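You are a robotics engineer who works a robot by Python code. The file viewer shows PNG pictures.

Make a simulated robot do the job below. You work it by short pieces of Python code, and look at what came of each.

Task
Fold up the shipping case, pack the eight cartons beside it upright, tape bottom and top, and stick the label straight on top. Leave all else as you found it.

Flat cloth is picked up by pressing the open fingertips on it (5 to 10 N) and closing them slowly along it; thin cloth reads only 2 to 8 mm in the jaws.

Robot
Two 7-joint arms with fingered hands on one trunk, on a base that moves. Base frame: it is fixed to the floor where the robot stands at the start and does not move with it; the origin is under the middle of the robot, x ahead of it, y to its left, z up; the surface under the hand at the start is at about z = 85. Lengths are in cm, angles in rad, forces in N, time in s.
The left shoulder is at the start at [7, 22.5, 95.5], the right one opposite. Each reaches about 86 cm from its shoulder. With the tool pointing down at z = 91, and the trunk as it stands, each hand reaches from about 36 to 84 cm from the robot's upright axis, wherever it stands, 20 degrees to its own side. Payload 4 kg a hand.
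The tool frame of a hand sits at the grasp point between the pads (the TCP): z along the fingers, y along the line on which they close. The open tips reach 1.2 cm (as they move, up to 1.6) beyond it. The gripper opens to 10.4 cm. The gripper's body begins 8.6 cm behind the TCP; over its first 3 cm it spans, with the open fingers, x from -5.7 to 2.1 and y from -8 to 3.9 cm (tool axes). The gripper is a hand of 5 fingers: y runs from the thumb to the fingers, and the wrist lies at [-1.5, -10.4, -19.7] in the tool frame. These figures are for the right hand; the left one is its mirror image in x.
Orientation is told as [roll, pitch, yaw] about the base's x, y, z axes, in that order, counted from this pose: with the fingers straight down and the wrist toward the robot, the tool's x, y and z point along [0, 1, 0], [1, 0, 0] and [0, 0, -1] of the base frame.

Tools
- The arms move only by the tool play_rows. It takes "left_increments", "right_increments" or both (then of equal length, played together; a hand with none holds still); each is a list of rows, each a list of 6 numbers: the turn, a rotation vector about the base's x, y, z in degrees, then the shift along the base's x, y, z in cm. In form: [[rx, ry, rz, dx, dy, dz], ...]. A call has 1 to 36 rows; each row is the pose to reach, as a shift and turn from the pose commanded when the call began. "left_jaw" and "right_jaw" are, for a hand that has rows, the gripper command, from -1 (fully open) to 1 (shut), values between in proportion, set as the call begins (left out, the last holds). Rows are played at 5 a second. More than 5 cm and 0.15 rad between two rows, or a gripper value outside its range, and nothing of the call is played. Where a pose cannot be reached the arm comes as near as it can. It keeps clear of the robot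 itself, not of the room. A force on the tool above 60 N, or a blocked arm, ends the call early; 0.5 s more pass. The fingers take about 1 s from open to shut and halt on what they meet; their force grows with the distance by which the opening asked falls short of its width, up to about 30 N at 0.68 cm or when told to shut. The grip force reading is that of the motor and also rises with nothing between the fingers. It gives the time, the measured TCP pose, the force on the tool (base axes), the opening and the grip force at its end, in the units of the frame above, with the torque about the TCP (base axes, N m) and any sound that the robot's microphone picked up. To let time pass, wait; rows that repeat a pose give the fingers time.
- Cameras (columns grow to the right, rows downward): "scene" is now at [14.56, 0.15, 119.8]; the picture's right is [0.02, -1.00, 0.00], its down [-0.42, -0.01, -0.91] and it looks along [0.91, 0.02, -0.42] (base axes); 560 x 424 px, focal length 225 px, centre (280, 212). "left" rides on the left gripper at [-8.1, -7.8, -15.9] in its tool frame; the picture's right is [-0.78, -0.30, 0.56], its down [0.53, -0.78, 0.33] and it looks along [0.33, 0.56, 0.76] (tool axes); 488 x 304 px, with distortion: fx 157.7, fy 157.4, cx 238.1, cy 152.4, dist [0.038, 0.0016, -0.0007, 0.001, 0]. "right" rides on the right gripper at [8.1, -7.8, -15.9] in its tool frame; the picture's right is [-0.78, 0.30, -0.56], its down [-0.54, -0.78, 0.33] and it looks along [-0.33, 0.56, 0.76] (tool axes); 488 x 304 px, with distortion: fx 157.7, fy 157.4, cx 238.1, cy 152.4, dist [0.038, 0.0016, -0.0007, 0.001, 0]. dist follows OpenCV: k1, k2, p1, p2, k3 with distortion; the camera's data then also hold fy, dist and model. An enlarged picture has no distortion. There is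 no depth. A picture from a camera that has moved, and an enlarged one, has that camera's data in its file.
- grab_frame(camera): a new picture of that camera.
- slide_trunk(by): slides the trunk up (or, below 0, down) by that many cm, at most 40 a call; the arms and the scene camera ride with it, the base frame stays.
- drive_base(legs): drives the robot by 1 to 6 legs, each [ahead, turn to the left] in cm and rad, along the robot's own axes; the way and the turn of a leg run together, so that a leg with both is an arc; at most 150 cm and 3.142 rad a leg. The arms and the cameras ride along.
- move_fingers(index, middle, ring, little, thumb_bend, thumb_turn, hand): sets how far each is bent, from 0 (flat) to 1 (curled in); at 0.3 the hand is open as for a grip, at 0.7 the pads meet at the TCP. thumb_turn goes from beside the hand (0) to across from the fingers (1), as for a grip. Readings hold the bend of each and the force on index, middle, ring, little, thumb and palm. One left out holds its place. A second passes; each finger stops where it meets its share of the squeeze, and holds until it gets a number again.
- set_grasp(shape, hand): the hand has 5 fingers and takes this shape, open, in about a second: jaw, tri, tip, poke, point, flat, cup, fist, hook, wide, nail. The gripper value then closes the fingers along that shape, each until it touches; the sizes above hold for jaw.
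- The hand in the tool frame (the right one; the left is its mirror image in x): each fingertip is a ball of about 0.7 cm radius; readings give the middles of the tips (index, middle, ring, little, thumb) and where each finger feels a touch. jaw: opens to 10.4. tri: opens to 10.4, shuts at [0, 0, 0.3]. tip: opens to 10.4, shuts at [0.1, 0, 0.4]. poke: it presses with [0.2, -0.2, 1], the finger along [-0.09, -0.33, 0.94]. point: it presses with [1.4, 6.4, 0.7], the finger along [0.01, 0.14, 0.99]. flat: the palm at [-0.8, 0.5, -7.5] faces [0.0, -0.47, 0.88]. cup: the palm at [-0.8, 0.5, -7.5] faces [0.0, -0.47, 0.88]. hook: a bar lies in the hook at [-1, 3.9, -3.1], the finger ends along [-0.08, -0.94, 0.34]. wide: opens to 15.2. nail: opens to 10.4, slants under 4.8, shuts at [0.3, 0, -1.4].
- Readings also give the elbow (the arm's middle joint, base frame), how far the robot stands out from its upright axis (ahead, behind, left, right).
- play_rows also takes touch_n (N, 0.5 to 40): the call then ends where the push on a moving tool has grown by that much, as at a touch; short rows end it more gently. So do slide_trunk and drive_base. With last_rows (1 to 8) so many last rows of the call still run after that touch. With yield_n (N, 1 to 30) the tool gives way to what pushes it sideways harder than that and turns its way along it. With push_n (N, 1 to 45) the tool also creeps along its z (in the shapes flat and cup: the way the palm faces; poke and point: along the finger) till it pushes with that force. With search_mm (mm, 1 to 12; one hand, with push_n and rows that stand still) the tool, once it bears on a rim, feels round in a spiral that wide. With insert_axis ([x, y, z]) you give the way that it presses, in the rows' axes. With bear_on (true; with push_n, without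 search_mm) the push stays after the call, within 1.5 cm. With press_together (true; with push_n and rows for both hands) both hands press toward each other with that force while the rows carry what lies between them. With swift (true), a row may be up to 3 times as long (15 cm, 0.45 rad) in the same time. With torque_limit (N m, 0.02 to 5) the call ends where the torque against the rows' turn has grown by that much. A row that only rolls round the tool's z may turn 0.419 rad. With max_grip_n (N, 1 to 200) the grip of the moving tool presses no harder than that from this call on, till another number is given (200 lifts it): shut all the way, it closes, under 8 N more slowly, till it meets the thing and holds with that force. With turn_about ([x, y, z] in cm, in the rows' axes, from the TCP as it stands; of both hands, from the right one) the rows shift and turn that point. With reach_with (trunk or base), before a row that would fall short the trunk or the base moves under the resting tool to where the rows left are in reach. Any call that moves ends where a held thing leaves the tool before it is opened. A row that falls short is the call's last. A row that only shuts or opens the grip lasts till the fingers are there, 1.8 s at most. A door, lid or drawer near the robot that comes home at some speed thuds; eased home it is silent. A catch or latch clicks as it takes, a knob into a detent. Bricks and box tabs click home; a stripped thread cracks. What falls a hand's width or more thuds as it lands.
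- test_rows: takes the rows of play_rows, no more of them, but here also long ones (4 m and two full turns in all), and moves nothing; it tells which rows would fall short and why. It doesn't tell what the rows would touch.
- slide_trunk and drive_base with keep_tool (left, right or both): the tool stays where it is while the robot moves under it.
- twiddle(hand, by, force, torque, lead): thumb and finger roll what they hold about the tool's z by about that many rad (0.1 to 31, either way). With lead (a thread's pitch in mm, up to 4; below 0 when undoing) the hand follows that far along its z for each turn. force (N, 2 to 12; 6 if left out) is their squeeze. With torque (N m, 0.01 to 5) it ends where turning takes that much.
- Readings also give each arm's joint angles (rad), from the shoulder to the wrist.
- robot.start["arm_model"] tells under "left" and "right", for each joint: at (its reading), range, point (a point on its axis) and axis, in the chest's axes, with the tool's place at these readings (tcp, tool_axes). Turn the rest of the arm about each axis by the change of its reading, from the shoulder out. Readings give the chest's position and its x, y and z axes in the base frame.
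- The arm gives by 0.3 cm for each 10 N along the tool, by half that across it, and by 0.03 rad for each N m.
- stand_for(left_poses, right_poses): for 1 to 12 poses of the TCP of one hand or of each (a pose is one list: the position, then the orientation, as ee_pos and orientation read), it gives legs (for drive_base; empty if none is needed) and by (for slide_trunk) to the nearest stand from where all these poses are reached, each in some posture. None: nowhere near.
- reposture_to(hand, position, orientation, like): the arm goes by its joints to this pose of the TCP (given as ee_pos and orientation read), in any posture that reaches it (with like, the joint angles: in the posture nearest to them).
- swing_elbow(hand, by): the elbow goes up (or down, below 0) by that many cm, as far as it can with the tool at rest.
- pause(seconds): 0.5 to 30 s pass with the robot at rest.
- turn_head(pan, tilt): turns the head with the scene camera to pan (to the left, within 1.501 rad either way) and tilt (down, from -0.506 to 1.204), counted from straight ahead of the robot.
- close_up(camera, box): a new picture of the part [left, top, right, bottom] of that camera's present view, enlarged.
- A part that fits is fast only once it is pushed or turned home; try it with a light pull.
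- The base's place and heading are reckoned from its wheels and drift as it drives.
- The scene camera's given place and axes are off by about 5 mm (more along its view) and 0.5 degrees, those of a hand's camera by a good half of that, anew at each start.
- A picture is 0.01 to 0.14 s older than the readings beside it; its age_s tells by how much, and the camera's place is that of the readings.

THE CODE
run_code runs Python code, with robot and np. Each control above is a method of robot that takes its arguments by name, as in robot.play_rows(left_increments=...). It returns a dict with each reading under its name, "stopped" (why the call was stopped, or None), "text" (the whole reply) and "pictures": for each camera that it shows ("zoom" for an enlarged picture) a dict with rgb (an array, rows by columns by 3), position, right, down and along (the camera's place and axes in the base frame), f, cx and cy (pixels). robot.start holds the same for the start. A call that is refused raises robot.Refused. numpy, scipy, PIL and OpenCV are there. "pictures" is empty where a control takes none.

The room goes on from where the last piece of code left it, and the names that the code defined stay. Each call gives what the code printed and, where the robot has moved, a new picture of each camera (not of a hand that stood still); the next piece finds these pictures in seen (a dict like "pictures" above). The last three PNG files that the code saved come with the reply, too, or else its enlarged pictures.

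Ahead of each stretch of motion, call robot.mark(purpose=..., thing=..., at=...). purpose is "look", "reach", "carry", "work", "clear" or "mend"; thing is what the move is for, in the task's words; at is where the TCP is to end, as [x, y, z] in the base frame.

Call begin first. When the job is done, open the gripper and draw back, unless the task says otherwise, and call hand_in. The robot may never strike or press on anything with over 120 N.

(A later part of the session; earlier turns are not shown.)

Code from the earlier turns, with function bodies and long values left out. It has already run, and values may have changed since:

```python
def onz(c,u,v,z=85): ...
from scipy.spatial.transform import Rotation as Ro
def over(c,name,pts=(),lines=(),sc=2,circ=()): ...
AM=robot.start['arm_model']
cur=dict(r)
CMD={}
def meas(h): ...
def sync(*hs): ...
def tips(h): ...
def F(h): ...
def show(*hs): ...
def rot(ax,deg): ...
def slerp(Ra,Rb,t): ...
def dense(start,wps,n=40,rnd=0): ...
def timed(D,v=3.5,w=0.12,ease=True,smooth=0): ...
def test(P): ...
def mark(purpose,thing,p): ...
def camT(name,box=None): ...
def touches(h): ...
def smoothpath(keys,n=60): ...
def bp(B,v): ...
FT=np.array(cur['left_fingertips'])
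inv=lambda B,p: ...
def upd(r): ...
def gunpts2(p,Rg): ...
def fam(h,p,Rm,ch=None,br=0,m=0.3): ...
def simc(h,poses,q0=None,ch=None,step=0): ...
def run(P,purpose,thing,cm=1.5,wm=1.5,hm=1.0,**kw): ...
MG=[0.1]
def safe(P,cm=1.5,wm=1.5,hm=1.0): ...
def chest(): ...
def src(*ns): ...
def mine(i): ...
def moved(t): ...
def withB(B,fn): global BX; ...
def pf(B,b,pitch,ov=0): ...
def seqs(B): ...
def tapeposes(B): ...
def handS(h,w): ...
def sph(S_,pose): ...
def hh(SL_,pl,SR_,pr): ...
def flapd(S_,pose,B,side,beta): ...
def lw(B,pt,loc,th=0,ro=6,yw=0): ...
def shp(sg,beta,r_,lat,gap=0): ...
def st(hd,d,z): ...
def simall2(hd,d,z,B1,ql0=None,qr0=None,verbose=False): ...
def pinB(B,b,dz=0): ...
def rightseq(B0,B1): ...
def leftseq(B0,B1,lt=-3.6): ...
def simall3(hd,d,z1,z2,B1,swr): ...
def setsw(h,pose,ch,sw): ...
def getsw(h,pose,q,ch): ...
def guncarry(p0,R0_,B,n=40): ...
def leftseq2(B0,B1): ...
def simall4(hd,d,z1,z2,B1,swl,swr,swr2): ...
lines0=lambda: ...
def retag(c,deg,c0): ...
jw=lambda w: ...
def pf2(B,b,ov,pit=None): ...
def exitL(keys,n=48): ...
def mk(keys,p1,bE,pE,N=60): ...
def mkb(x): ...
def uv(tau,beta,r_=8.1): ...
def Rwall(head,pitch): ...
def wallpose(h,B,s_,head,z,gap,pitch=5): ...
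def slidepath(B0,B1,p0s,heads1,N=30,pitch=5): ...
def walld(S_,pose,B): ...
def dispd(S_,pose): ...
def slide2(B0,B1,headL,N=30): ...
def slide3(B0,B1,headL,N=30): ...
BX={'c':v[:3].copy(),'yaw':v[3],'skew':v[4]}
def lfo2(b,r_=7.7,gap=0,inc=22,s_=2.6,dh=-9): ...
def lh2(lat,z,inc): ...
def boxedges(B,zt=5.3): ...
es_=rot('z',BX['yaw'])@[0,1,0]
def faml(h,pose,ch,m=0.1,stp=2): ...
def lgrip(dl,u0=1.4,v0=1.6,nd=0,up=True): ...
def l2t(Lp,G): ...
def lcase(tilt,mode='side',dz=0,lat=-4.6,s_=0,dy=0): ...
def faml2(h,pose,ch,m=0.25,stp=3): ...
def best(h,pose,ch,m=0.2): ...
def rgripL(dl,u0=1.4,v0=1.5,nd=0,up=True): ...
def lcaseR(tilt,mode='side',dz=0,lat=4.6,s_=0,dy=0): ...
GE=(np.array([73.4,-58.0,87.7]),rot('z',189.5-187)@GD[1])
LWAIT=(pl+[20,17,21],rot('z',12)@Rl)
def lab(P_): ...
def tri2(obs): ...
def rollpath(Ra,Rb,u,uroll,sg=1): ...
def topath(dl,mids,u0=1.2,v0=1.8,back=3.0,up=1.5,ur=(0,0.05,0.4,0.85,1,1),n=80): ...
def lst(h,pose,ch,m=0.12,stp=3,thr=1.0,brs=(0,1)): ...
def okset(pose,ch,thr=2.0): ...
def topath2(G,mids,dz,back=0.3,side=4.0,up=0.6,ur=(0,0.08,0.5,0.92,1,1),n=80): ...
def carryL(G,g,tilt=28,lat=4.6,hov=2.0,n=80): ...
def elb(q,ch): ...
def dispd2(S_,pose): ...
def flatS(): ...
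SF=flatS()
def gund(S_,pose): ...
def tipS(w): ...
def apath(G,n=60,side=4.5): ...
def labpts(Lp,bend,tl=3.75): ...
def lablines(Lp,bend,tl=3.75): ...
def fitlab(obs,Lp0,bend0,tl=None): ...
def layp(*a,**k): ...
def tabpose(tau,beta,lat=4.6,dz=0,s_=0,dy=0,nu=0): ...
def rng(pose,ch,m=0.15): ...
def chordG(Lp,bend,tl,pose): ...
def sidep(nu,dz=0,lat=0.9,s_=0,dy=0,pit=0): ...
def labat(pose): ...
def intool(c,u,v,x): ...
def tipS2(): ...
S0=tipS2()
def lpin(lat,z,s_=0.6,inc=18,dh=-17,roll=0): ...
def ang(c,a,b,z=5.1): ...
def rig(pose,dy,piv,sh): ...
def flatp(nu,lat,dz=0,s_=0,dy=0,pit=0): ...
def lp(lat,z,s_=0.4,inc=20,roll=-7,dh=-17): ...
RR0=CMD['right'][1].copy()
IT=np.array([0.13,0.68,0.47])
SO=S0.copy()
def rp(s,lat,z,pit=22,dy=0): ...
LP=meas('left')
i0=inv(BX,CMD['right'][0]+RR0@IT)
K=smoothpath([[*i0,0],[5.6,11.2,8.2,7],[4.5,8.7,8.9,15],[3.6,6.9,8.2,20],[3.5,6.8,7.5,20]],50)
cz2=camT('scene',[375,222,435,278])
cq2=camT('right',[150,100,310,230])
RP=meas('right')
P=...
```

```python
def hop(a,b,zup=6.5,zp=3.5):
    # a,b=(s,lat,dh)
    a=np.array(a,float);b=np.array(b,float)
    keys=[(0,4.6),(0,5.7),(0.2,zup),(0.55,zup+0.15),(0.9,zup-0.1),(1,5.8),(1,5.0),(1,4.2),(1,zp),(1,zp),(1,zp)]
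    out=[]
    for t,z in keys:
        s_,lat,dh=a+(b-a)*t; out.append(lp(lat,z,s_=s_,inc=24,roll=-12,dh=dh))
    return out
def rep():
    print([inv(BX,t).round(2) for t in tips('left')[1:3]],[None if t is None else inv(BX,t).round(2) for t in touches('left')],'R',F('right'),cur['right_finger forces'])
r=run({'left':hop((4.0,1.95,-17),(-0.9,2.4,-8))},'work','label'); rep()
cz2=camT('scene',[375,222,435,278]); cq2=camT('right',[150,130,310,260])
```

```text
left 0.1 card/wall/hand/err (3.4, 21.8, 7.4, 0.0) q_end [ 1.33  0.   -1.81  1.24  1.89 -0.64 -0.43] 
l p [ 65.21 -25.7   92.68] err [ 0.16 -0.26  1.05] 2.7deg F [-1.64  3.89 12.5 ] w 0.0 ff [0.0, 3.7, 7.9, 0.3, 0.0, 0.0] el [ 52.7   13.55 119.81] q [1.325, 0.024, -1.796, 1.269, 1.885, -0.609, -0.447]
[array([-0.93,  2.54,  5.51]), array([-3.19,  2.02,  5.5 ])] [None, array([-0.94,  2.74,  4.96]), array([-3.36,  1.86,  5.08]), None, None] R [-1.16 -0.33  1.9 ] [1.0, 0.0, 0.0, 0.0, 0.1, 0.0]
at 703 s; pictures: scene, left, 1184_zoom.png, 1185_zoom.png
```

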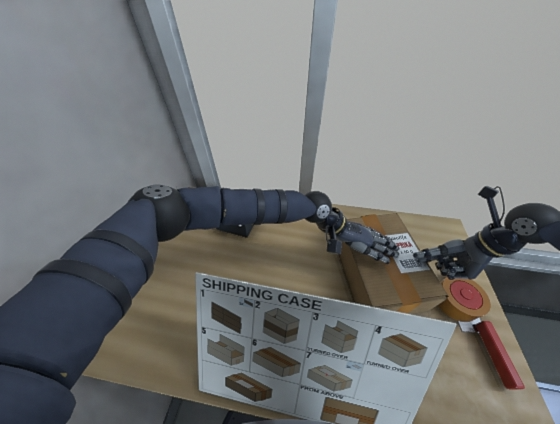

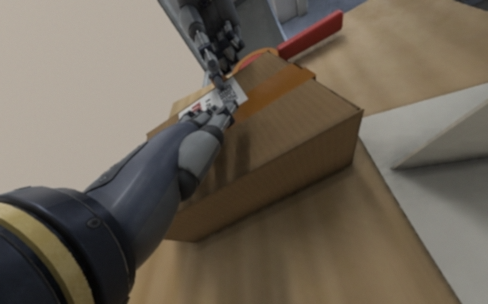

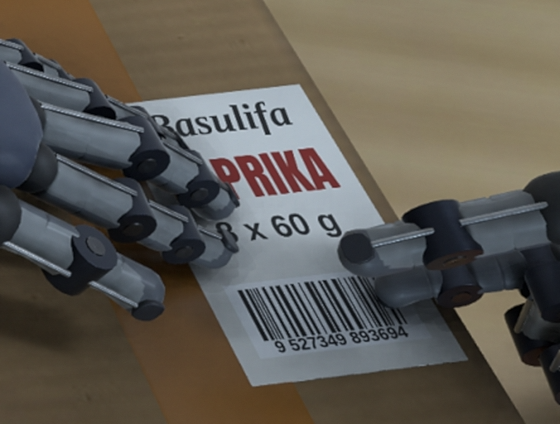

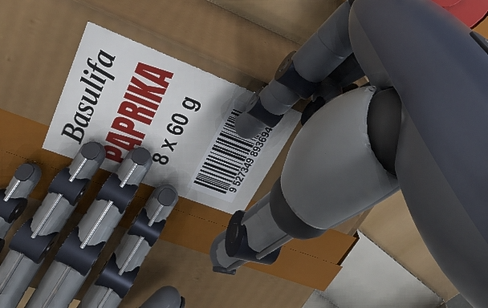

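```python
def hop(a,b,zup=6.5,zp=3.0,roll=-10,r0=-10):
    a=np.array([*a,r0],float);b=np.array([*b,roll],float)
    keys=[(0,4.5),(0,5.7),(0.2,zup),(0.55,zup+0.15),(0.9,zup-0.1),(1,5.8),(1,4.9),(1,3.9),(1,zp),(1,zp),(1,zp)]
    out=[]
    for t,z in keys:
        s_,lat,dh,ro=a+(b-a)*t; out.append(lp(lat,z,s_=s_,inc=24,roll=ro,dh=dh))
    return out
for ro in (-12,-10,-8): 
    ps=lp(5,4,s_=0,inc=24,roll=ro,dh=-8); print(ro,[inv(BX,ps[0]+ps[1]@t).round(2) for t in FT[:4]])
r=run({'left':hop((-0.9,2.4,-8),(-0.9,4.9,-8),r0=-12)},'work','label'); rep()
cz2=camT('scene',[375,222,435,278]); cq2=camT('right',[150,130,310,260])
```

```text
-12 [array([1.99, 3.66, 4.95]), array([0., 5., 4.]), array([-2.35,  4.22,  4.04]), array([-4.82,  1.9 ,  4.62])]
-10 [array([2.  , 3.62, 4.88]), array([0., 5., 4.]), array([-2.36,  4.26,  4.11]), array([-4.85,  1.97,  4.76])]
-8 [array([2.  , 3.59, 4.81]), array([0., 5., 4.]), array([-2.37,  4.29,  4.18]), array([-4.86,  2.03,  4.9 ])]
left 0.1 card/wall/hand/err (2.0, 22.0, 9.4, 0.0) q_end [ 1.3  -0.08 -1.81  1.13  1.88 -0.64 -0.47] 
l p [ 66.09 -28.12  92.42] err [ 0.09 -0.36  1.36] 3.4deg F [-1.34  3.84 13.  ] w 0.0 ff [0.3, 6.8, 4.7, 0.8, 0.0, 0.0] el [ 51.95  11.21 116.98] q [1.229, -0.037, -1.669, 1.183, 1.735, -0.684, -0.449]
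[array([-0.93,  5.36,  5.61]), array([-3.32,  4.44,  5.65])] [array([1.24, 3.92, 5.2 ]), array([-0.94,  5.32,  5.2 ]), array([-3.26,  4.53,  5.2 ]), array([-5.66,  2.18,  5.17]), None] R [ 0.42 -0.57  0.6 ] [0.1, 0.1, 0.0, 0.0, 0.0, 0.0]
at 706 s; pictures: scene, left, 1189_zoom.png, 1190_zoom.png
```

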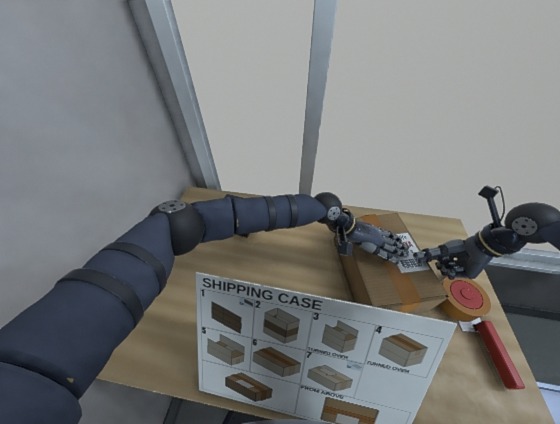

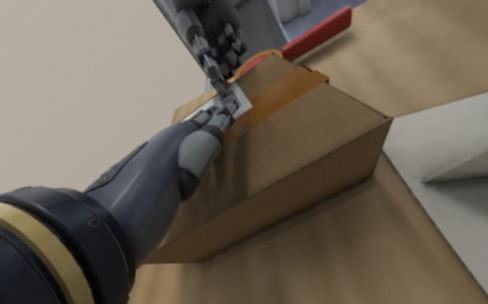

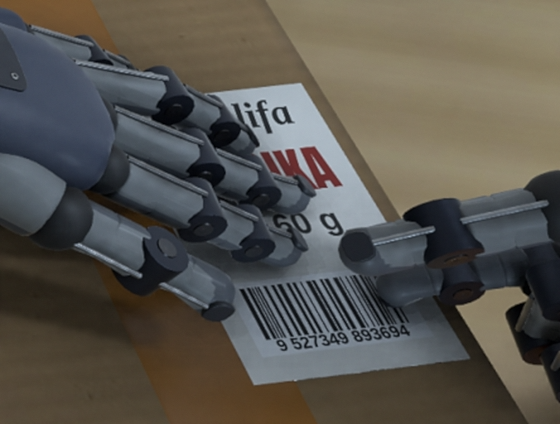

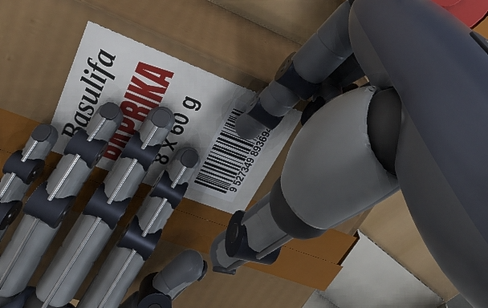

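```python
print(simc('left',[meas('left')]), simc('left',[CMD['left']]))
for sh,pit,dy in (((5,14,17),20,0),((5,16,18),10,0),((3,15,20),15,10),((5,17,16),5,10),((8,16,19),10,15),((2,17,18),0,10)):
    ps=rp(*sh,pit,dy); P=timed({'right':dense(CMD['right'],[rp(3.5,8.5,10,20),ps],20)},3,0.1)
    print(sh,pit,dy,ps[0],simc('right',P['right']),'reach' if 'every row' in test(P) else test(P))
```

```text
(array([ 1.23, -0.04, -1.67,  1.18,  1.74, -0.69, -0.45]), (0.5, 23.9, 10.0, 0.0)) (array([ 1.23, -0.07, -1.69,  1.13,  1.74, -0.73, -0.45]), (-0.0, 24.9, 10.6, 0.0))
(5, 14, 17) 20 0 [ 66.65 -48.12 108.26] (array([ 1.73,  1.59, -1.71,  1.81,  1.8 , -1.45,  1.84]), (17.2, 1.7, 18.9, 0.0)) reach
(5, 16, 18) 10 0 [ 67.28 -50.17 109.27] (array([ 1.71,  1.58, -1.72,  1.62,  1.99, -1.48,  1.66]), (17.2, 1.7, 18.8, 0.0)) reach
(3, 15, 20) 15 10 [ 68.89 -48.59 111.27] (array([ 1.75,  1.47, -1.69,  1.58,  1.93, -1.57,  1.58]), (17.2, 2.3, 18.9, 0.0)) reach
(5, 17, 16) 5 10 [ 67.63 -51.21 107.26] (array([ 1.65,  1.48, -1.77,  1.42,  2.1 , -1.53,  1.37]), (17.2, 2.2, 18.8, 0.0)) reach
(8, 16, 19) 10 15 [ 64.44 -51.08 110.27] (array([ 1.73,  1.57, -1.71,  1.59,  2.  , -1.63,  1.41]), (17.2, 1.8, 18.9, 0.0)) reach
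(2, 17, 18) 0 10 [ 70.53 -50.4  109.25] (array([ 1.65,  1.37, -1.76,  1.25,  2.2 , -1.61,  1.33]), (16.9, 2.4, 18.9, 0.0)) reach
at 706 s; pictures: scene
```

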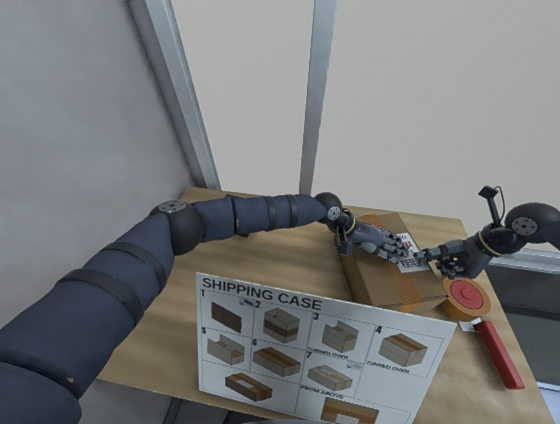

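```python
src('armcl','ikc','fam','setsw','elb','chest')
c,Rc=chest()
for up in (0,4,6,8):
  for inc,dh in ((24,-8),(30,-8),(24,0),(30,0)):
    out=[]
    for s_,lat in ((-0.9,7.4),(3.4,7.4),(3.4,4.9)):
        ps=lp(lat,3.0,s_=s_,inc=inc,roll=-10,dh=dh); st=(CMD['left'][0]+[0,0,up],CMD['left'][1])
        P=timed({'left':dense(st,[ps],20)},2,0.08)
        q,o=simc('left',P['left'],ch=(c+[0,0,up],Rc)); out.append((o[0],o[2],o[3],round(q[3],2)))
    print(up,inc,dh,out)
```

```text
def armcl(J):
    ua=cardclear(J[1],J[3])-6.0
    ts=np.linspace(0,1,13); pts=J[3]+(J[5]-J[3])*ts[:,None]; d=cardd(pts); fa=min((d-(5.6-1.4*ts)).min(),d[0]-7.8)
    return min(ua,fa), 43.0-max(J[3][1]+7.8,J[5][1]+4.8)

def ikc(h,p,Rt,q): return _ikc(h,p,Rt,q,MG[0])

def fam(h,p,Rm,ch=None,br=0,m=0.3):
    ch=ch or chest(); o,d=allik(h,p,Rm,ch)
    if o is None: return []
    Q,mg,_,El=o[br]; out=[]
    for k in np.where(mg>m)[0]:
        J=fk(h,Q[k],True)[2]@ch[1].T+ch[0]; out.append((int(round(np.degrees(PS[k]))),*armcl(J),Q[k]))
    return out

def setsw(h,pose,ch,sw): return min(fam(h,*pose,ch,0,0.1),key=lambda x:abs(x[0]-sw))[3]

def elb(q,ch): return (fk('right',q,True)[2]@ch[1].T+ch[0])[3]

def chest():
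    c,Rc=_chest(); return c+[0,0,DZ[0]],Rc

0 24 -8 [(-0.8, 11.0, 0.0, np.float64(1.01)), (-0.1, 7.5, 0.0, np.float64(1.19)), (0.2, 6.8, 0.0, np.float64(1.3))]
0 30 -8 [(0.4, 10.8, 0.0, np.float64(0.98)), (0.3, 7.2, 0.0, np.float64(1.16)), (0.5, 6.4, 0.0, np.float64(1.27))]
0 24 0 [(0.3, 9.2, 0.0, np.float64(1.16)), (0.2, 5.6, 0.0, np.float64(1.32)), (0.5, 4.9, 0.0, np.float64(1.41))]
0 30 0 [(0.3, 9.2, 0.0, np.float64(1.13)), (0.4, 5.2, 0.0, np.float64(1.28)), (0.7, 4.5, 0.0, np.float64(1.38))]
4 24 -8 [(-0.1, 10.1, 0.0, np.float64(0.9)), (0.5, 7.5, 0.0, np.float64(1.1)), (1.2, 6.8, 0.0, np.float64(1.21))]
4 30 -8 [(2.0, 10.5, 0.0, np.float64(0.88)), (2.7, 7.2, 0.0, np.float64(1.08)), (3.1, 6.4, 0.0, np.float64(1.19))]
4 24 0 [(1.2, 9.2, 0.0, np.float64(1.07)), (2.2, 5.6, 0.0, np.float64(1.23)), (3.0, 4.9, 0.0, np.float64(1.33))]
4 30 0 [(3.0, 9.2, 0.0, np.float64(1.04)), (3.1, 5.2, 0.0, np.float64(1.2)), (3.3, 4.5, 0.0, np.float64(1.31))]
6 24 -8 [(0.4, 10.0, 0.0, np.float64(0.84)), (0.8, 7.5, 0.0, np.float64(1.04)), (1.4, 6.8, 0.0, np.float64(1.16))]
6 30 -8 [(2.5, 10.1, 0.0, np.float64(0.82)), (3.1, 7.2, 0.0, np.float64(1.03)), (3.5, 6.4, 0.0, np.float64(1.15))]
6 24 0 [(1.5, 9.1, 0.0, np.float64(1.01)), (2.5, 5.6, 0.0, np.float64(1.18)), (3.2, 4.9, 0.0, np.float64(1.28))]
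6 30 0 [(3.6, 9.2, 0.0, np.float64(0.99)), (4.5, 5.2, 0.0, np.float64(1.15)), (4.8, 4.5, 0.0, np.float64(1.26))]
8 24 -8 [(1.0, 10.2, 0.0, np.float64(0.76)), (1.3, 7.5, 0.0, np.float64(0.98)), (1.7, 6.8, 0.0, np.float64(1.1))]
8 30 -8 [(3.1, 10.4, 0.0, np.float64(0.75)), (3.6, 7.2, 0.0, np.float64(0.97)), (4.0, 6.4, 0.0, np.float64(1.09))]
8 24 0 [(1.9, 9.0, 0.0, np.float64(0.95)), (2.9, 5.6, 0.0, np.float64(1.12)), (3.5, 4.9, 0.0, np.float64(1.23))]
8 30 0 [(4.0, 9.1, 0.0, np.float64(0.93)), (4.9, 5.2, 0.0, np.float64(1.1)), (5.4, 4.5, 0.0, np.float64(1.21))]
at 706 s; pictures: none, as the robot has not moved
```

```python
mark('clear','label',meas('left')[0]+[0,0,6])
r=upd(robot.slide_trunk(by=7)); sync(); show()
print(simc('left',[meas('left')]), chest()[0])
cz2=camT('scene',[365,225,435,285]); cq2=camT('right',[130,130,310,270])
```

```text
l p [ 66.07 -27.78  98.29] err [0. 0. 0.] 0.0deg F [ 0.65 -0.4   0.6 ] w 0.0 ff [0.0, 0.1, 0.1, 0.1, 0.1, 0.2] el [ 52.14  10.41 124.01] q [1.237, -0.065, -1.681, 1.148, 1.733, -0.733, -0.428]
r p [ 66.51 -41.37 103.11] err [0. 0. 0.] 0.0deg F [ 0.2  -0.03  0.3 ] w 4.16 ff [0.0, 0.0, 0.0, 0.0, 0.1, 0.0] el [ 40.04 -66.18 134.29] q [1.618, 1.449, -1.99, 1.894, 1.662, -1.035, 2.002]
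(array([ 1.24, -0.06, -1.68,  1.15,  1.74, -0.74, -0.43]), (5.8, 24.8, 10.4, 0.0)) [ 17.92 -14.21 134.73]
at 707 s; pictures: scene, right, left, 1200_zoom.png, 1201_zoom.png
```

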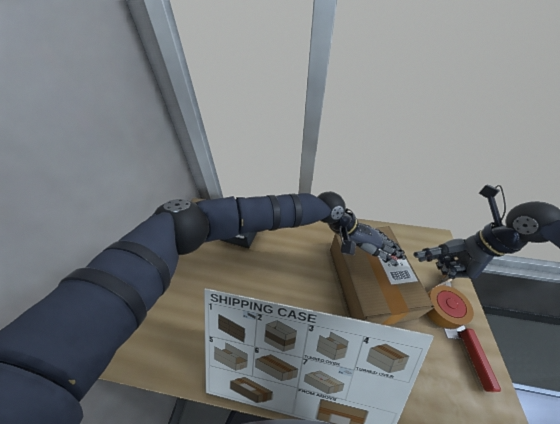

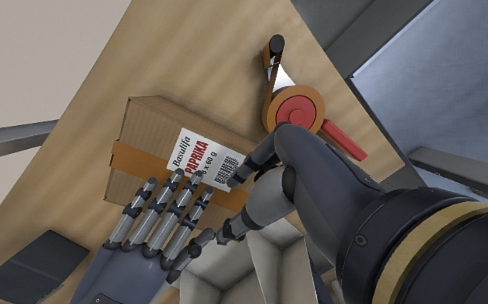

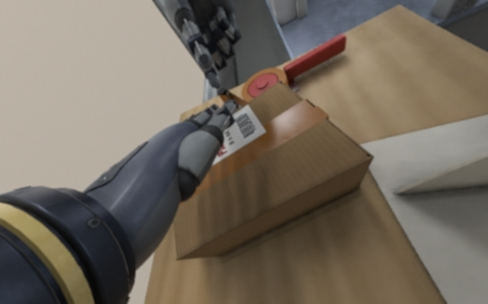

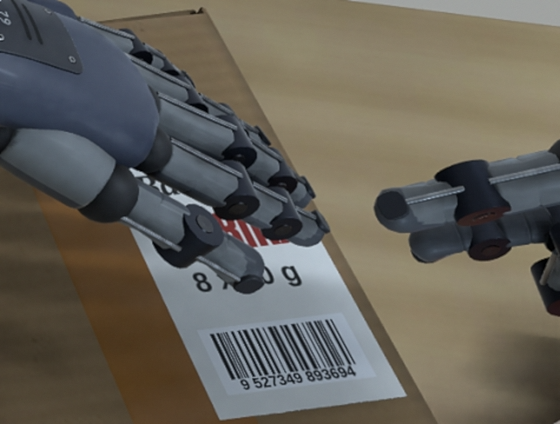

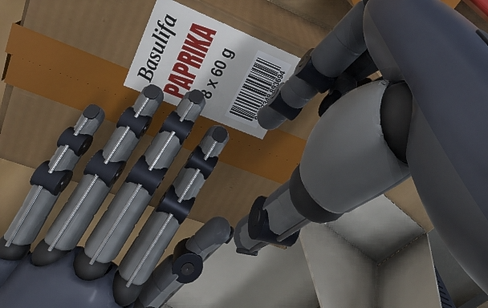

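```python
for ro in (-14,-12,-10): 
    ps=lp(5,4,s_=0,inc=32,roll=ro,dh=-5); print(ro,[inv(BX,ps[0]+ps[1]@t).round(2) for t in FT[:4]])
LQ=lambda s_,lat,z: lp(lat,z,s_=s_,inc=32,roll=-14,dh=-5)
Dl=dense(CMD['left'],[LQ(-1.0,6.6,8.2),LQ(-1.0,7.4,6.3)],24)
Dr=dense(CMD['right'],[rp(3.5,12,16.5,15,5),rp(4,17,19,10,10)],24)
P=timed({'left':Dl,'right':Dr},2.0,0.07,smooth=1.0)
P['left']+=[LQ(-1.0,7.4,z) for z in (5.5,4.6,3.7,3.0,3.0,3.0)]; P['right']+=[P['right'][-1]]*6
print(len(P['left']),[hh(SF,a,SO,b) for a,b in zip(P['left'],P['right'])])
print(safe(P,2.5))
```

```text
-14 [array([2.05, 3.94, 5.15]), array([0., 5., 4.]), array([-2.3 ,  4.07,  4.12]), array([-4.62,  1.69,  5.  ])]
-12 [array([2.07, 3.9 , 5.09]), array([0., 5., 4.]), array([-2.31,  4.12,  4.19]), array([-4.64,  1.78,  5.13])]
-10 [array([2.08, 3.86, 5.02]), array([0., 5., 4.]), array([-2.32,  4.16,  4.25]), array([-4.67,  1.86,  5.26])]
14 [3.4, 4.8, 6.5, 8.3, 10.0, 11.9, 13.8, 14.6, 15.2, 15.9, 16.6, 17.0, 17.0, 17.0]
left 0.3 card/wall/hand/err (1.0, 25.3, 10.5, 0.0) q_end [ 1.08 -0.25 -1.57  0.86  1.52 -0.88 -0.37] UNSAFE
left 0.1 card/wall/hand/err (3.5, 25.3, 10.5, 0.0) q_end [ 1.17 -0.26 -1.75  0.86  1.73 -0.78 -0.37] 
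right 0.1 card/wall/hand/err (22.1, 2.3, 19.9, 0.0) q_end [ 1.7   1.47 -1.9   1.47  2.04 -1.4   1.38] 
False
at 707 s; pictures: none, as the robot has not moved
```

```python
print([np.round(j['range'],2).tolist() for j in robot.start['arm_model']['left']['joints']] if 'joints' in robot.start['arm_model']['left'] else robot.start['arm_model']['left'].keys())
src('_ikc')
for inc in (28,34,40):
  for dh in (-10,-3,4,10):
    out=[]
    for m in (0.3,0.1):
        MG[0]=m
        D=dense(CMD['left'],[lp(la,z,s_=s_,inc=inc,roll=-15,dh=dh) for s_,la,z in ((-1,7.4,6.3),(-1,7.4,3),(-1,7.4,6.3),(3.4,7.4,6.3),(3.4,7.4,3))],10)
        P=timed({'left':D},2,0.08); q,o=simc('left',P['left']); out.append((o[0],o[2],o[3]))
    print(inc,dh,out,q)
```

```text
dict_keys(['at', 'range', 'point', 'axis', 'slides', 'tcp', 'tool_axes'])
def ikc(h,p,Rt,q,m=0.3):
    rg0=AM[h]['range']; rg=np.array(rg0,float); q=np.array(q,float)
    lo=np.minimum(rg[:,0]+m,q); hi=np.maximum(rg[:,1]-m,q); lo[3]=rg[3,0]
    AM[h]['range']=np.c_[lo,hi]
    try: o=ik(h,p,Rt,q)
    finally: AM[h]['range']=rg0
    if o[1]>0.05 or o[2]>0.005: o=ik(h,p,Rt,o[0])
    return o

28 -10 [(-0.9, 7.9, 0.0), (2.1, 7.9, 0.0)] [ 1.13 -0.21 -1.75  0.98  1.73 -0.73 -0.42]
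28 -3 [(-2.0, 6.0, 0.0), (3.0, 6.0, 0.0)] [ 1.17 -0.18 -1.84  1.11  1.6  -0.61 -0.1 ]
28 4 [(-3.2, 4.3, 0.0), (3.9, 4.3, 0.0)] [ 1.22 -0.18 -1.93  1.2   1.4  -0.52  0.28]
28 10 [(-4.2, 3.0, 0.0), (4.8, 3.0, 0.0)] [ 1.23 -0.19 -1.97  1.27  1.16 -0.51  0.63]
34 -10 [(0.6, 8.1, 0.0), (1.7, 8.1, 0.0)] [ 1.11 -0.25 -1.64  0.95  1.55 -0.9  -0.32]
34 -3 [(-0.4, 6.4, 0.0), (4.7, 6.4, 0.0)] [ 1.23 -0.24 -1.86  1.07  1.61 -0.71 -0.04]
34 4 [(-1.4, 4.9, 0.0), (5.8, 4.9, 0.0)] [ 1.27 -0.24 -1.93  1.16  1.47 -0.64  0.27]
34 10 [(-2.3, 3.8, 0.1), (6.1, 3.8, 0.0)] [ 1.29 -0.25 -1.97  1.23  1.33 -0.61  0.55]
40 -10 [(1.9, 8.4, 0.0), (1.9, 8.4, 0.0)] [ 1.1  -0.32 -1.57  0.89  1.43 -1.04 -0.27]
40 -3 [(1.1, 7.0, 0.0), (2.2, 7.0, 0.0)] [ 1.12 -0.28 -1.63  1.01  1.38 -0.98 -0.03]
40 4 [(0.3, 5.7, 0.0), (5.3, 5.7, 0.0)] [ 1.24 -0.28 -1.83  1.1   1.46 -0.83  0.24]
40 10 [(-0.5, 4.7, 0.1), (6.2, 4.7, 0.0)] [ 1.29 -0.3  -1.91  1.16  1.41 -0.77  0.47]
at 707 s; pictures: none, as the robot has not moved
```

```python
print(np.round(AM['left']['range'],2).tolist())
ch=chest()
for inc,dh in ((32,-5),(40,-10),(46,-10),(46,-20)):
    ps=lp(7.4,3.0,s_=-1,inc=inc,roll=-15,dh=dh); print(inc,dh)
    f_=fam('left',*ps,ch,0,0.05)
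    for x in f_[::2]:
        if -4<x[1]<14: print('  ',x[0],round(x[1],1),round(x[2],1),x[3].round(2))
```

```text
[[-1.15, 2.97], [-0.4, 2.57], [-2.57, 2.57], [0.03, 2.51], [-2.86, 2.86], [-2.01, 2.01], [-3.0, 3.0]]
32 -5
   -40 -3.0 32.3 [ 0.92 -0.27 -1.26  0.85  1.21 -1.04 -0.4 ]
   -30 -1.3 31.7 [ 1.   -0.26 -1.4   0.85  1.36 -0.96 -0.38]
   -20 0.7 31.3 [ 1.07 -0.25 -1.55  0.85  1.51 -0.89 -0.36]
   -10 2.6 31.3 [ 1.14 -0.25 -1.69  0.85  1.67 -0.82 -0.37]
   0 4.6 31.5 [ 1.21 -0.27 -1.83  0.85  1.84 -0.74 -0.39]
   10 6.5 32.0 [ 1.28 -0.29 -1.97  0.85  2.03 -0.68 -0.43]
   20 8.3 32.8 [ 1.34 -0.32 -2.11  0.85  2.24 -0.61 -0.49]
40 -10
46 -10
46 -20
at 707 s; pictures: none, as the robot has not moved
```

```python
IT=np.array([0.26,0.03,0.34])
for pit in (30,40,50):
  for dy in (0,12):
    out=[]
    D=dense(CMD['right'],[rp(s,la,z,pit,dy) for s,la,z in ((-3.8,7.2,7),(-3.8,7.2,5.2),(0,7.2,5.2),(3.8,7.2,5.2),(3.8,4.8,5.2))],10)
    P=timed({'right':D},2,0.08)
    for m in (0.3,0.1):
        MG[0]=m; q,o=simc('right',P['right']); out.append((o[1],o[3]))
    print(pit,dy,out,q,walld(S0[[i for i in range(len(S0)) if i not in (7,8,9,40,41)]],rp(3.8,4.8,5.7,pit,dy),BX))
print(LWAIT, CMD['left'])
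```

```text
30 0 [(3.1, 0.0), (3.1, 0.0)] [ 1.52  1.31 -2.09  1.97  1.29 -0.92  2.35] 0.4
30 12 [(3.2, 0.0), (3.2, 0.0)] [ 1.52  1.3  -2.09  1.92  1.37 -0.92  2.07] 0.4
40 0 [(3.1, 0.0), (3.1, 0.0)] [ 1.53  1.25 -2.11  2.04  1.09 -1.07  2.56] 0.7
40 12 [(3.1, 0.0), (3.1, 0.0)] [ 1.53  1.26 -2.11  2.02  1.11 -1.03  2.31] 0.7
50 0 [(3.0, 0.0), (3.0, 0.0)] [ 1.53  1.16 -2.13  2.09  0.94 -1.24  2.73] 0.9
50 12 [(3.0, 0.0), (3.0, 0.0)] [ 1.53  1.2  -2.13  2.09  0.9  -1.17  2.51] 0.9
(array([ 80.93,  -1.81, 111.93]), array([[ 0.94,  0.34,  0.07],
       [ 0.34, -0.92, -0.18],
       [ 0.  ,  0.19, -0.98]])) (array([ 66.07, -27.78,  98.29]), array([[ 0.96,  0.23, -0.14],
       [ 0.22, -0.97, -0.1 ],
       [-0.16,  0.06, -0.98]]))
at 707 s; pictures: none, as the robot has not moved
```

```python
RQ=lambda s,la,z: rp(s,la,z,45,12)
pl,Rl=CMD['left']
for endp in ((78,-6,110),(76,-8,111),(74,-8,112)):
    Dl=dense(CMD['left'],[(pl+[2.5,6,5],slerp(Rl,LWAIT[1],0.3)),(np.array(endp,float),LWAIT[1])],24)
    Dr=dense(CMD['right'],[rp(0,8.2,11.5,33,6),RQ(-3.8,7.1,7.0)],24)
    P=timed({'left':Dl,'right':Dr},3.2,0.09,smooth=1.0)
    print(endp,len(P['left']),[hh(SF,a,S0,b) for a,b in zip(P['left'],P['right'])]); print(safe(P,2.5), 'every row' in test(P))
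```

```text
(78, -6, 110) 10 [3.4, 5.5, 7.5, 10.1, 12.7, 15.3, 16.9, 17.8, 19.0, 19.6]
left 0.1 card/wall/hand/err (6.7, 9.8, 10.9, 0.0) q_end [ 1.36  0.41 -1.45  1.26  1.91 -0.86 -0.76] 
right 0.1 card/wall/hand/err (19.2, 3.0, 19.4, 0.0) q_end [ 1.57  1.11 -2.05  1.8   1.19 -1.08  2.23] 
True True
(76, -8, 111) 10 [3.3, 5.3, 7.1, 9.4, 11.7, 14.0, 15.5, 16.0, 16.8, 17.2]
left 0.1 card/wall/hand/err (6.7, 9.3, 10.8, 0.0) q_end [ 1.39  0.42 -1.48  1.37  1.87 -0.82 -0.64] 
right 0.1 card/wall/hand/err (19.2, 3.0, 19.4, 0.0) q_end [ 1.57  1.11 -2.05  1.8   1.19 -1.08  2.23] 
True True
(74, -8, 112) 10 [3.3, 5.2, 7.0, 9.2, 11.5, 13.8, 15.4, 15.8, 16.5, 17.0]
left 0.1 card/wall/hand/err (6.7, 7.9, 10.8, 0.0) q_end [ 1.41  0.47 -1.5   1.48  1.84 -0.8  -0.56] 
right 0.1 card/wall/hand/err (19.2, 3.0, 19.4, 0.0) q_end [ 1.57  1.11 -2.05  1.8   1.19 -1.08  2.23] 
True True
at 707 s; pictures: scene
```

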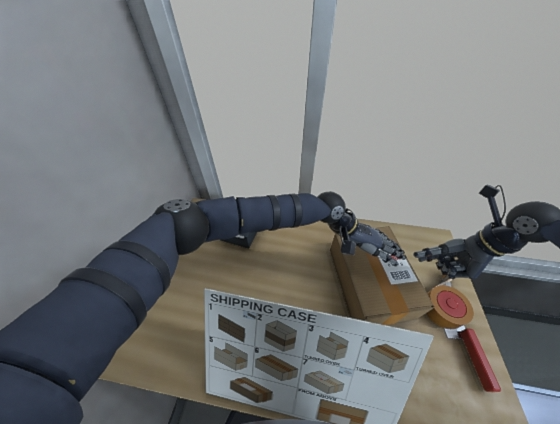

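```python
Dl=dense(CMD['left'],[(pl+[2.5,6,5],slerp(Rl,LWAIT[1],0.3)),(np.array([78,-6,110.]),LWAIT[1])],24)
P=timed({'right':Dr,'left':Dl},3.2,0.09,smooth=1.0)
mark('reach','label',P['right'][-1][0])
r=upd(robot.set_grasp(shape='poke',hand='right'))
print(cur['right_fingertips'],cur['right_bend'])
r=run(P,'reach','label',cm=2.5,max_grip_n=200)
print(inv(BX,tips('right')[0]),cur['right_fingertips'])
if r is not None and not r['stopped']:
    r=run({'right':[RQ(-3.8,7.1,z) for z in (6.4,6.0,5.7,5.45,5.2,4.95,4.7,4.45)]},'work','label',touch_n=10)
print(inv(BX,tips('right')[0]),[None if t is None else inv(BX,t).round(2) for t in touches('right')],inv(BX,CMD['right'][0]+CMD['right'][1]@IT))
cz2=camT('scene',[365,225,435,290])
```

```text
[[0.14, 0.31, 0.35], [-0.84, -0.38, -4.22], [-2.51, -0.7, -5.06], [-3.83, -0.84, -5.55], [1.29, 0.01, -3.58]] [0.69, 0.9, 0.92, 0.92, 1.0, 0.91]
right 0.1 card/wall/hand/err (19.2, 3.0, 19.4, 0.0) q_end [ 1.57  1.11 -2.05  1.8   1.19 -1.08  2.23] 
left 0.1 card/wall/hand/err (6.7, 9.8, 10.9, 0.0) q_end [ 1.36  0.41 -1.45  1.26  1.91 -0.86 -0.76] 
r p [ 72.83 -39.18  97.76] err [-0.17  0.03  0.03] 0.2deg F [-0.36 -0.35 -0.4 ] w 0.0 ff [0.0, 0.1, 0.1, 0.0, 0.0, 0.0] el [ 49.55 -60.66 133.59] q [1.543, 1.108, -2.025, 1.801, 1.182, -1.096, 2.231]
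l p [ 77.93  -6.09 110.12] err [-0.07 -0.09  0.12] 0.3deg F [0.33 0.15 0.7 ] w 0.0 ff [0.1, 0.1, 0.0, 0.0, 0.0, 0.0] el [ 48.89  25.24 127.73] q [1.319, 0.4, -1.377, 1.26, 1.843, -0.899, -0.735]
[-3.65  7.04  7.08] [[0.27, 0.03, 0.29], [-0.87, -0.39, -4.68], [-2.48, -0.77, -5.46], [-3.76, -0.88, -6.23], [0.58, -0.29, -4.14]]
right 0.1 card/wall/hand/err (18.3, 8.4, 19.8, 0.0) q_end [ 1.49  1.08 -2.04  1.76  1.15 -1.04  2.25] 
STOP stopped in row 8 (right hand): the force on the tool changed by as much as was asked; the commanded pose now lies on the row's line, as far along as the tool got
r p [ 73.11 -39.13  96.42] err [0. 0. 0.] 0.0deg F [-0.89  0.13  6.5 ] w 0.0 ff [6.5, 0.0, 0.0, 0.0, 0.0, 0.1] el [ 50.2  -60.47 132.83] q [1.503, 1.098, -2.019, 1.777, 1.154, -1.056, 2.243]
[-3.86  6.84  6.01] [array([-4.19,  6.85,  5.13]), None, None, None, None] [-3.93  7.06  5.7 ]
at 714 s; pictures: scene, right, left, 1212_zoom.png
```

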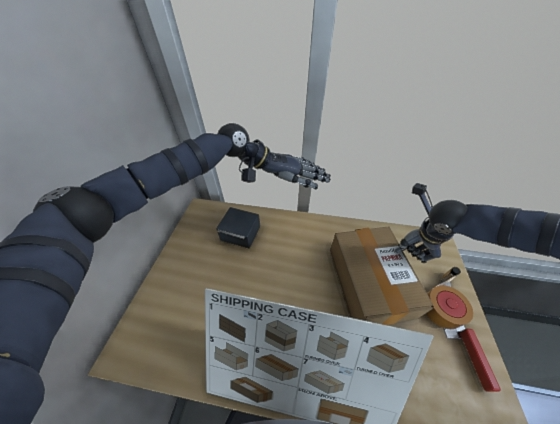

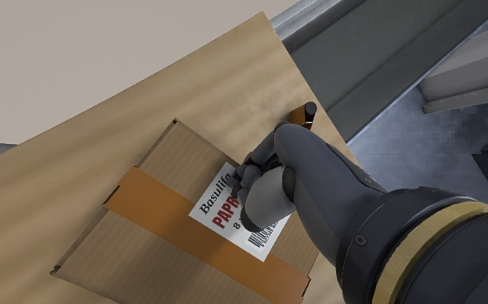

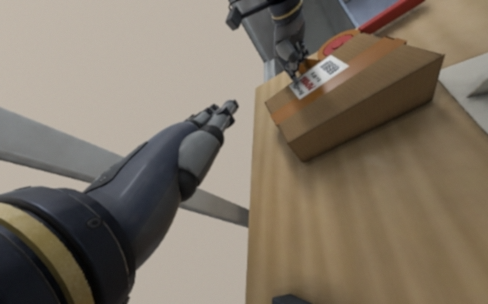

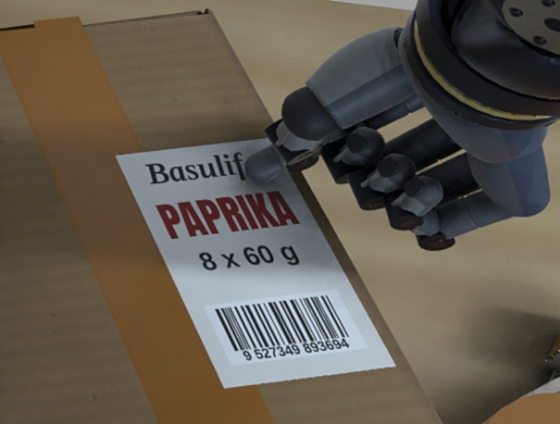

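```python
def rhop(a,b,zp=4.55):
    a=np.array(a,float);b=np.array(b,float)
    return [RQ(*(a+(b-a)*t),z) for t,z in ((0,6.0),(0.2,6.7),(0.7,6.8),(1,6.3),(1,5.4),(1,zp),(1,zp),(1,zp))]
spots=[(-3.8,7.1),(-3.8,4.7),(0,7.2),(3.8,7.3),(3.8,4.7)]
for a,b in zip(spots[:-1],spots[1:]):
    r=run({'right':rhop(a,b)},'work','label',cm=2.5)
    if r is None or r['stopped']: break
    print('   ',[None if t is None else inv(BX,t).round(2) for t in touches('right')][:1])
    if F('right')[2]>20: break
cz2=camT('scene',[365,225,435,290])
```

```text
right 0.1 card/wall/hand/err (17.2, 8.6, 18.6, 0.0) q_end [ 1.48  1.05 -2.02  1.79  1.13 -1.06  2.32] 
r p [ 72.22 -37.05  95.69] err [-0.08 -0.14  0.41] 0.2deg F [ 0.03 -3.14 16.7 ] w 0.0 ff [17.2, 0.1, 0.0, 0.0, 0.1, 0.0] el [ 50.78 -59.43 132.26] q [1.473, 1.054, -2.0, 1.792, 1.134, -1.084, 2.306]
    [array([-4.03,  3.9 ,  5.  ])]
right 0.1 card/wall/hand/err (16.2, 6.6, 16.7, 0.0) q_end [ 1.47  1.18 -2.03  1.87  1.08 -1.05  2.28] 
r p [ 69.47 -40.86  96.  ] err [ 0.07 -0.44  0.72] 0.4deg F [ 1.89 -8.27 23.3 ] w 0.0 ff [22.8, 0.1, 0.0, 0.0, 0.1, 0.0] el [ 46.89 -62.27 132.68] q [1.475, 1.196, -2.018, 1.885, 1.086, -1.07, 2.274]
    [array([-0.3 ,  6.99,  4.98])]
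at 718 s; pictures: scene, right, 1218_zoom.png
```

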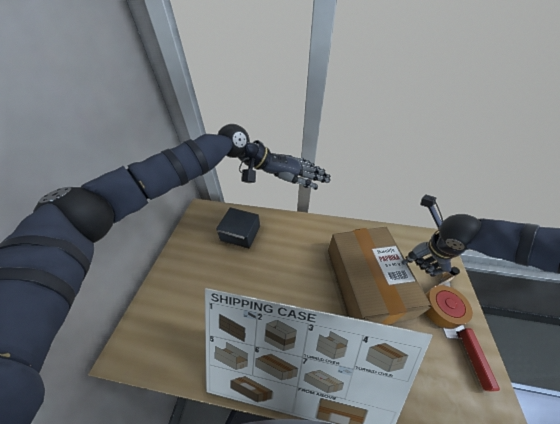

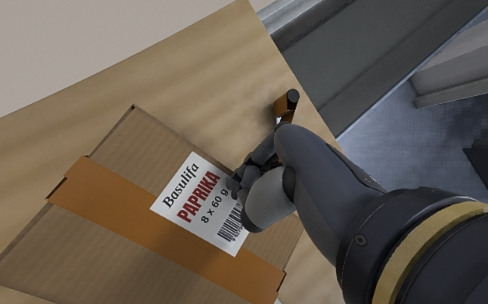

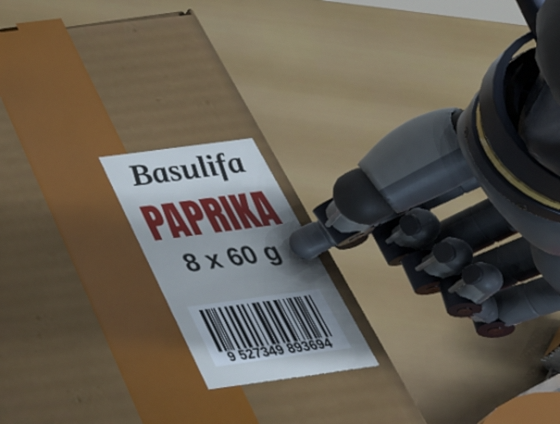

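```python
print('far edge',ang(cz2,(198,314),(506,276),5.15),'left',ang(cz2,(198,314),(418,778),5.15),'right',ang(cz2,(506,276),(757,732),5.15))
print('tape',ang(cz2,(135,40),(515,848)),'case edge',ang(cz2,(385,20),(853,848)))
cg=camT('scene',[415,260,515,400])
print(GE); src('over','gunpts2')
```

```text
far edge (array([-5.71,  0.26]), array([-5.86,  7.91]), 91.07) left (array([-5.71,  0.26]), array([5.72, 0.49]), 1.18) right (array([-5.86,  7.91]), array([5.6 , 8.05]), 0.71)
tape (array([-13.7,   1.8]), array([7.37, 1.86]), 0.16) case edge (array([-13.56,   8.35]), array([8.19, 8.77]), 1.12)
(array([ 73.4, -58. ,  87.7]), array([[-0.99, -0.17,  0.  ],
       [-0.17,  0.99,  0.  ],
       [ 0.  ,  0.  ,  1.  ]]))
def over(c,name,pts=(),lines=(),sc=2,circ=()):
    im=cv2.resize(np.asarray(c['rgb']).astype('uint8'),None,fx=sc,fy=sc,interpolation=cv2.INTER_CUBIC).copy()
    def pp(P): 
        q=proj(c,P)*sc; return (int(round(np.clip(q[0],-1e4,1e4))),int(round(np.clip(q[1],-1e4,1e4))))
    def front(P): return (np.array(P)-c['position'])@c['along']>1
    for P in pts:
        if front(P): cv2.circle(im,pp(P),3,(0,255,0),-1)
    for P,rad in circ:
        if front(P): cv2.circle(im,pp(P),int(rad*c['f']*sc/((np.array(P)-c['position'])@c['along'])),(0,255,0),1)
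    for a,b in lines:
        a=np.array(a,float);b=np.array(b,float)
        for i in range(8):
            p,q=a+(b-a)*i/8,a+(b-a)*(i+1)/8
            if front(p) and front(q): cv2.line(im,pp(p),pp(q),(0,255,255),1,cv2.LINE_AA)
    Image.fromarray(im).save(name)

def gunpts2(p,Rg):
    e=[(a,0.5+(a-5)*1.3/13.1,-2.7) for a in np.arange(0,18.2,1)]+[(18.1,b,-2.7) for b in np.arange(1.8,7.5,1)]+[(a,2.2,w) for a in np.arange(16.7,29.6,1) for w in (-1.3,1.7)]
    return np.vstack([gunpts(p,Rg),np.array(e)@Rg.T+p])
at 718 s; pictures: 1220_zoom.png
```

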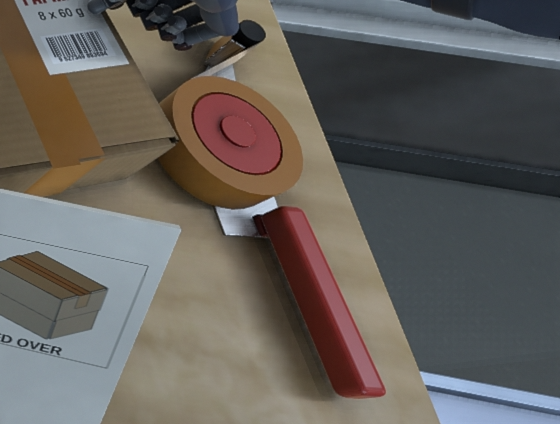

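```python
print('roll',onz(cg,238,131,90.9),'card',onz(cg,181,225,111.8), 'case NR',inv(BX,onz(cg,176,137,95.55)))
print(chest(), cur['robot x, y, heading'])
print(gund(S0,meas('right')))
over(cg,'g.png',pts=list(gunpts2(*GE)[::3]))
```

```text
roll [ 62.09 -53.64  90.9 ] card [ 45.93 -34.97 111.8 ] case NR [12.22  8.74  5.1 ]
(array([ 17.6 , -14.16, 135.17]), array([[ 0.99, -0.17, -0.  ],
       [ 0.17,  0.99, -0.  ],
       [ 0.  ,  0.  ,  1.  ]])) [20.12, -11.16, 0.318]
8.6
at 718 s; pictures: g.png
```

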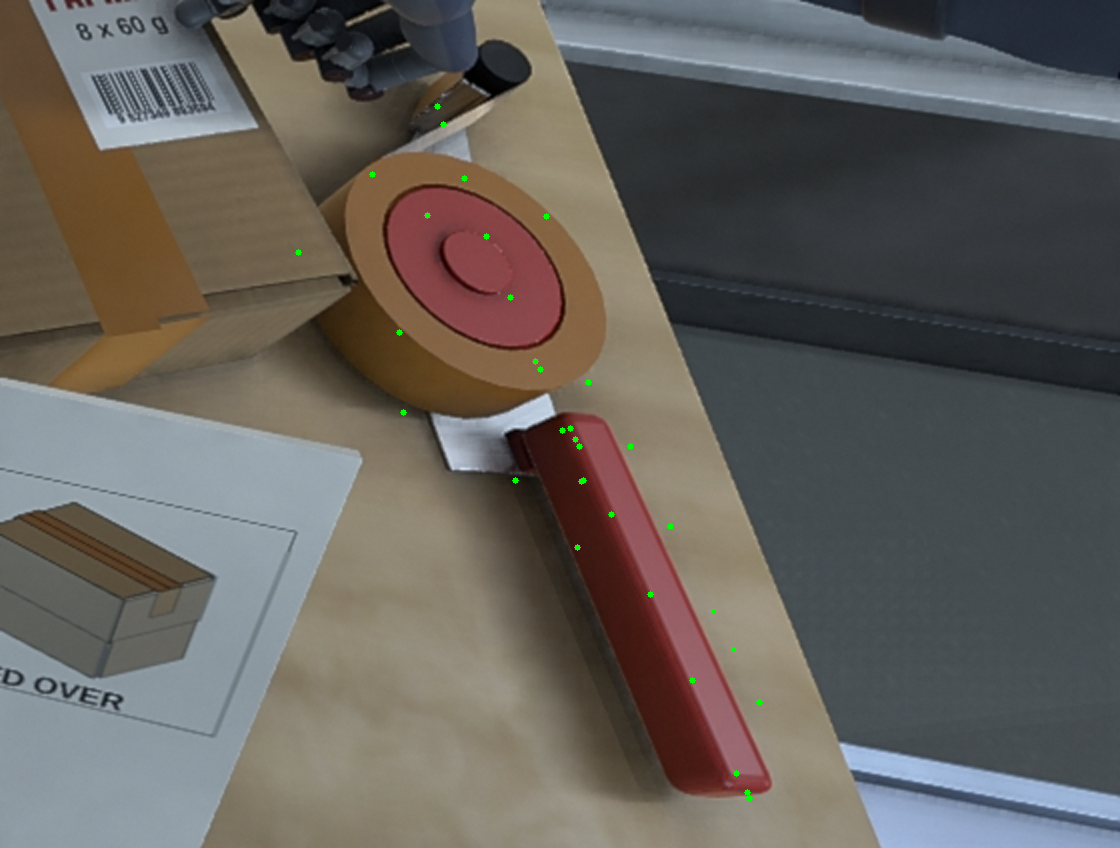

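```python
for a,b in (((0,7.2),(3.8,6.8)),((3.8,6.8),(3.8,4.3))):
    r=run({'right':rhop(a,b,5.15)},'work','label',cm=2.5)
    if r is None or r['stopped']: break
    print('   ',[None if t is None else inv(BX,t).round(2) for t in touches('right')][:1])
    if F('right')[2]>20: break
cz2=camT('scene',[365,225,435,290])
```

```text
right 0.1 card/wall/hand/err (13.9, 4.9, 13.5, 0.0) q_end [ 1.46  1.27 -2.04  2.01  1.01 -1.08  2.33] 
r p [ 65.56 -41.53  96.24] err [-0.08 -0.38  0.36] 0.5deg F [ 0.35 -7.74 15.9 ] w 0.0 ff [20.9, 0.1, 0.1, 0.0, 0.0, 0.0] el [ 44.68 -64.15 133.3 ] q [1.487, 1.286, -2.054, 2.018, 1.018, -1.091, 2.325]
    [array([3.62, 6.71, 5.13])]
right 0.1 card/wall/hand/err (12.3, 4.9, 11.9, 0.0) q_end [ 1.47  1.23 -2.05  2.05  0.99 -1.11  2.42] 
r p [ 64.73 -38.82  96.22] err [-0.18 -0.06  0.34] 0.3deg F [ 1.01 -2.68 14.2 ] w 0.0 ff [13.7, 0.1, 0.0, 0.0, 0.1, 0.0] el [ 45.62 -63.14 132.49] q [1.457, 1.237, -2.033, 2.059, 0.991, -1.126, 2.41]
    [array([3.6 , 3.81, 5.18])]
at 722 s; pictures: scene, right, 1225_zoom.png
```

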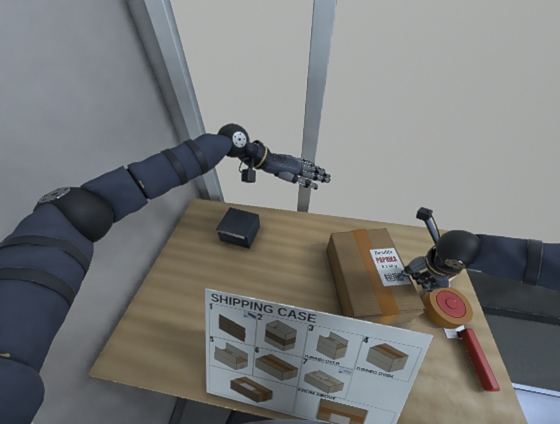

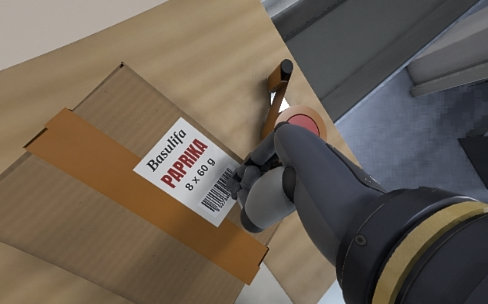

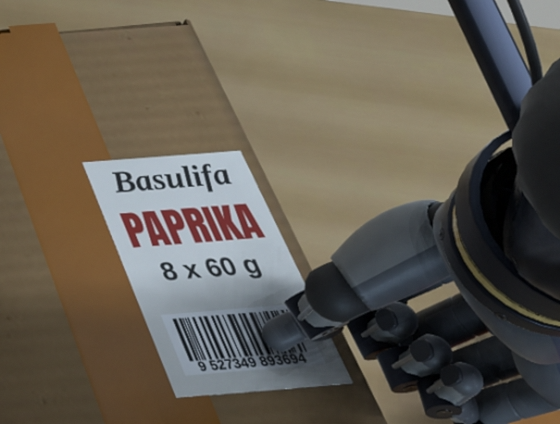

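```python
Dr=dense(CMD['right'],[RQ(3.8,4.5,7.5),rp(3.5,8.0,13.5,38,12)],24)
P1=timed({'right':Dr},3.0,0.09,smooth=1.0)
r=run(P1,'clear','label',cm=2.5)
P2=timed({'right':dense(CMD['right'],[rp(3.5,17,21,22,12)],24)},3.2,0.09)
r=run(P2,'clear','label',cm=2.5,jr=-1)
print(cur['right_shape'],cur['right_bend'],cur['right_width'],cur['left_shape'],cur['left_bend'],cur['left_width'])
cz2=camT('scene',[315,215,445,335]); cc=camT('scene',[195,280,445,424])
```

```text
right 0.1 card/wall/hand/err (12.9, 3.3, 12.0, 0.0) q_end [ 1.63  1.41 -1.93  2.03  1.33 -1.21  2.06] 
r p [ 65.98 -42.43 103.93] err [-0.32 -0.2  -0.28] 0.8deg F [ 0.24 -0.44  0.2 ] w 0.0 ff [0.0, 0.1, 0.0, 0.1, 0.1, 0.1] el [ 40.83 -65.5  134.2 ] q [1.593, 1.417, -1.904, 2.032, 1.318, -1.22, 2.063]
right 0.1 card/wall/hand/err (22.3, 2.4, 19.3, 0.0) q_end [ 1.7   1.5  -1.8   1.62  1.8  -1.41  1.5 ] 
r p [ 68.46 -50.93 111.41] err [-0.51 -0.03 -0.26] 0.7deg F [ 0.01  0.71 -0.3 ] w 0.0 ff [0.0, 0.0, 0.1, 0.0, 0.0, 0.0] el [ 38.51 -66.54 134.98] q [1.663, 1.503, -1.761, 1.63, 1.789, -1.415, 1.511]
poke [0.71, 0.93, 0.95, 0.96, 1.0, 1.0] 0.0 flat [0.0, 0.0, 0.0, 0.01, 0.32, 0.0] 0.0
at 725 s; pictures: scene, right, 1231_zoom.png, 1232_zoom.png
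```

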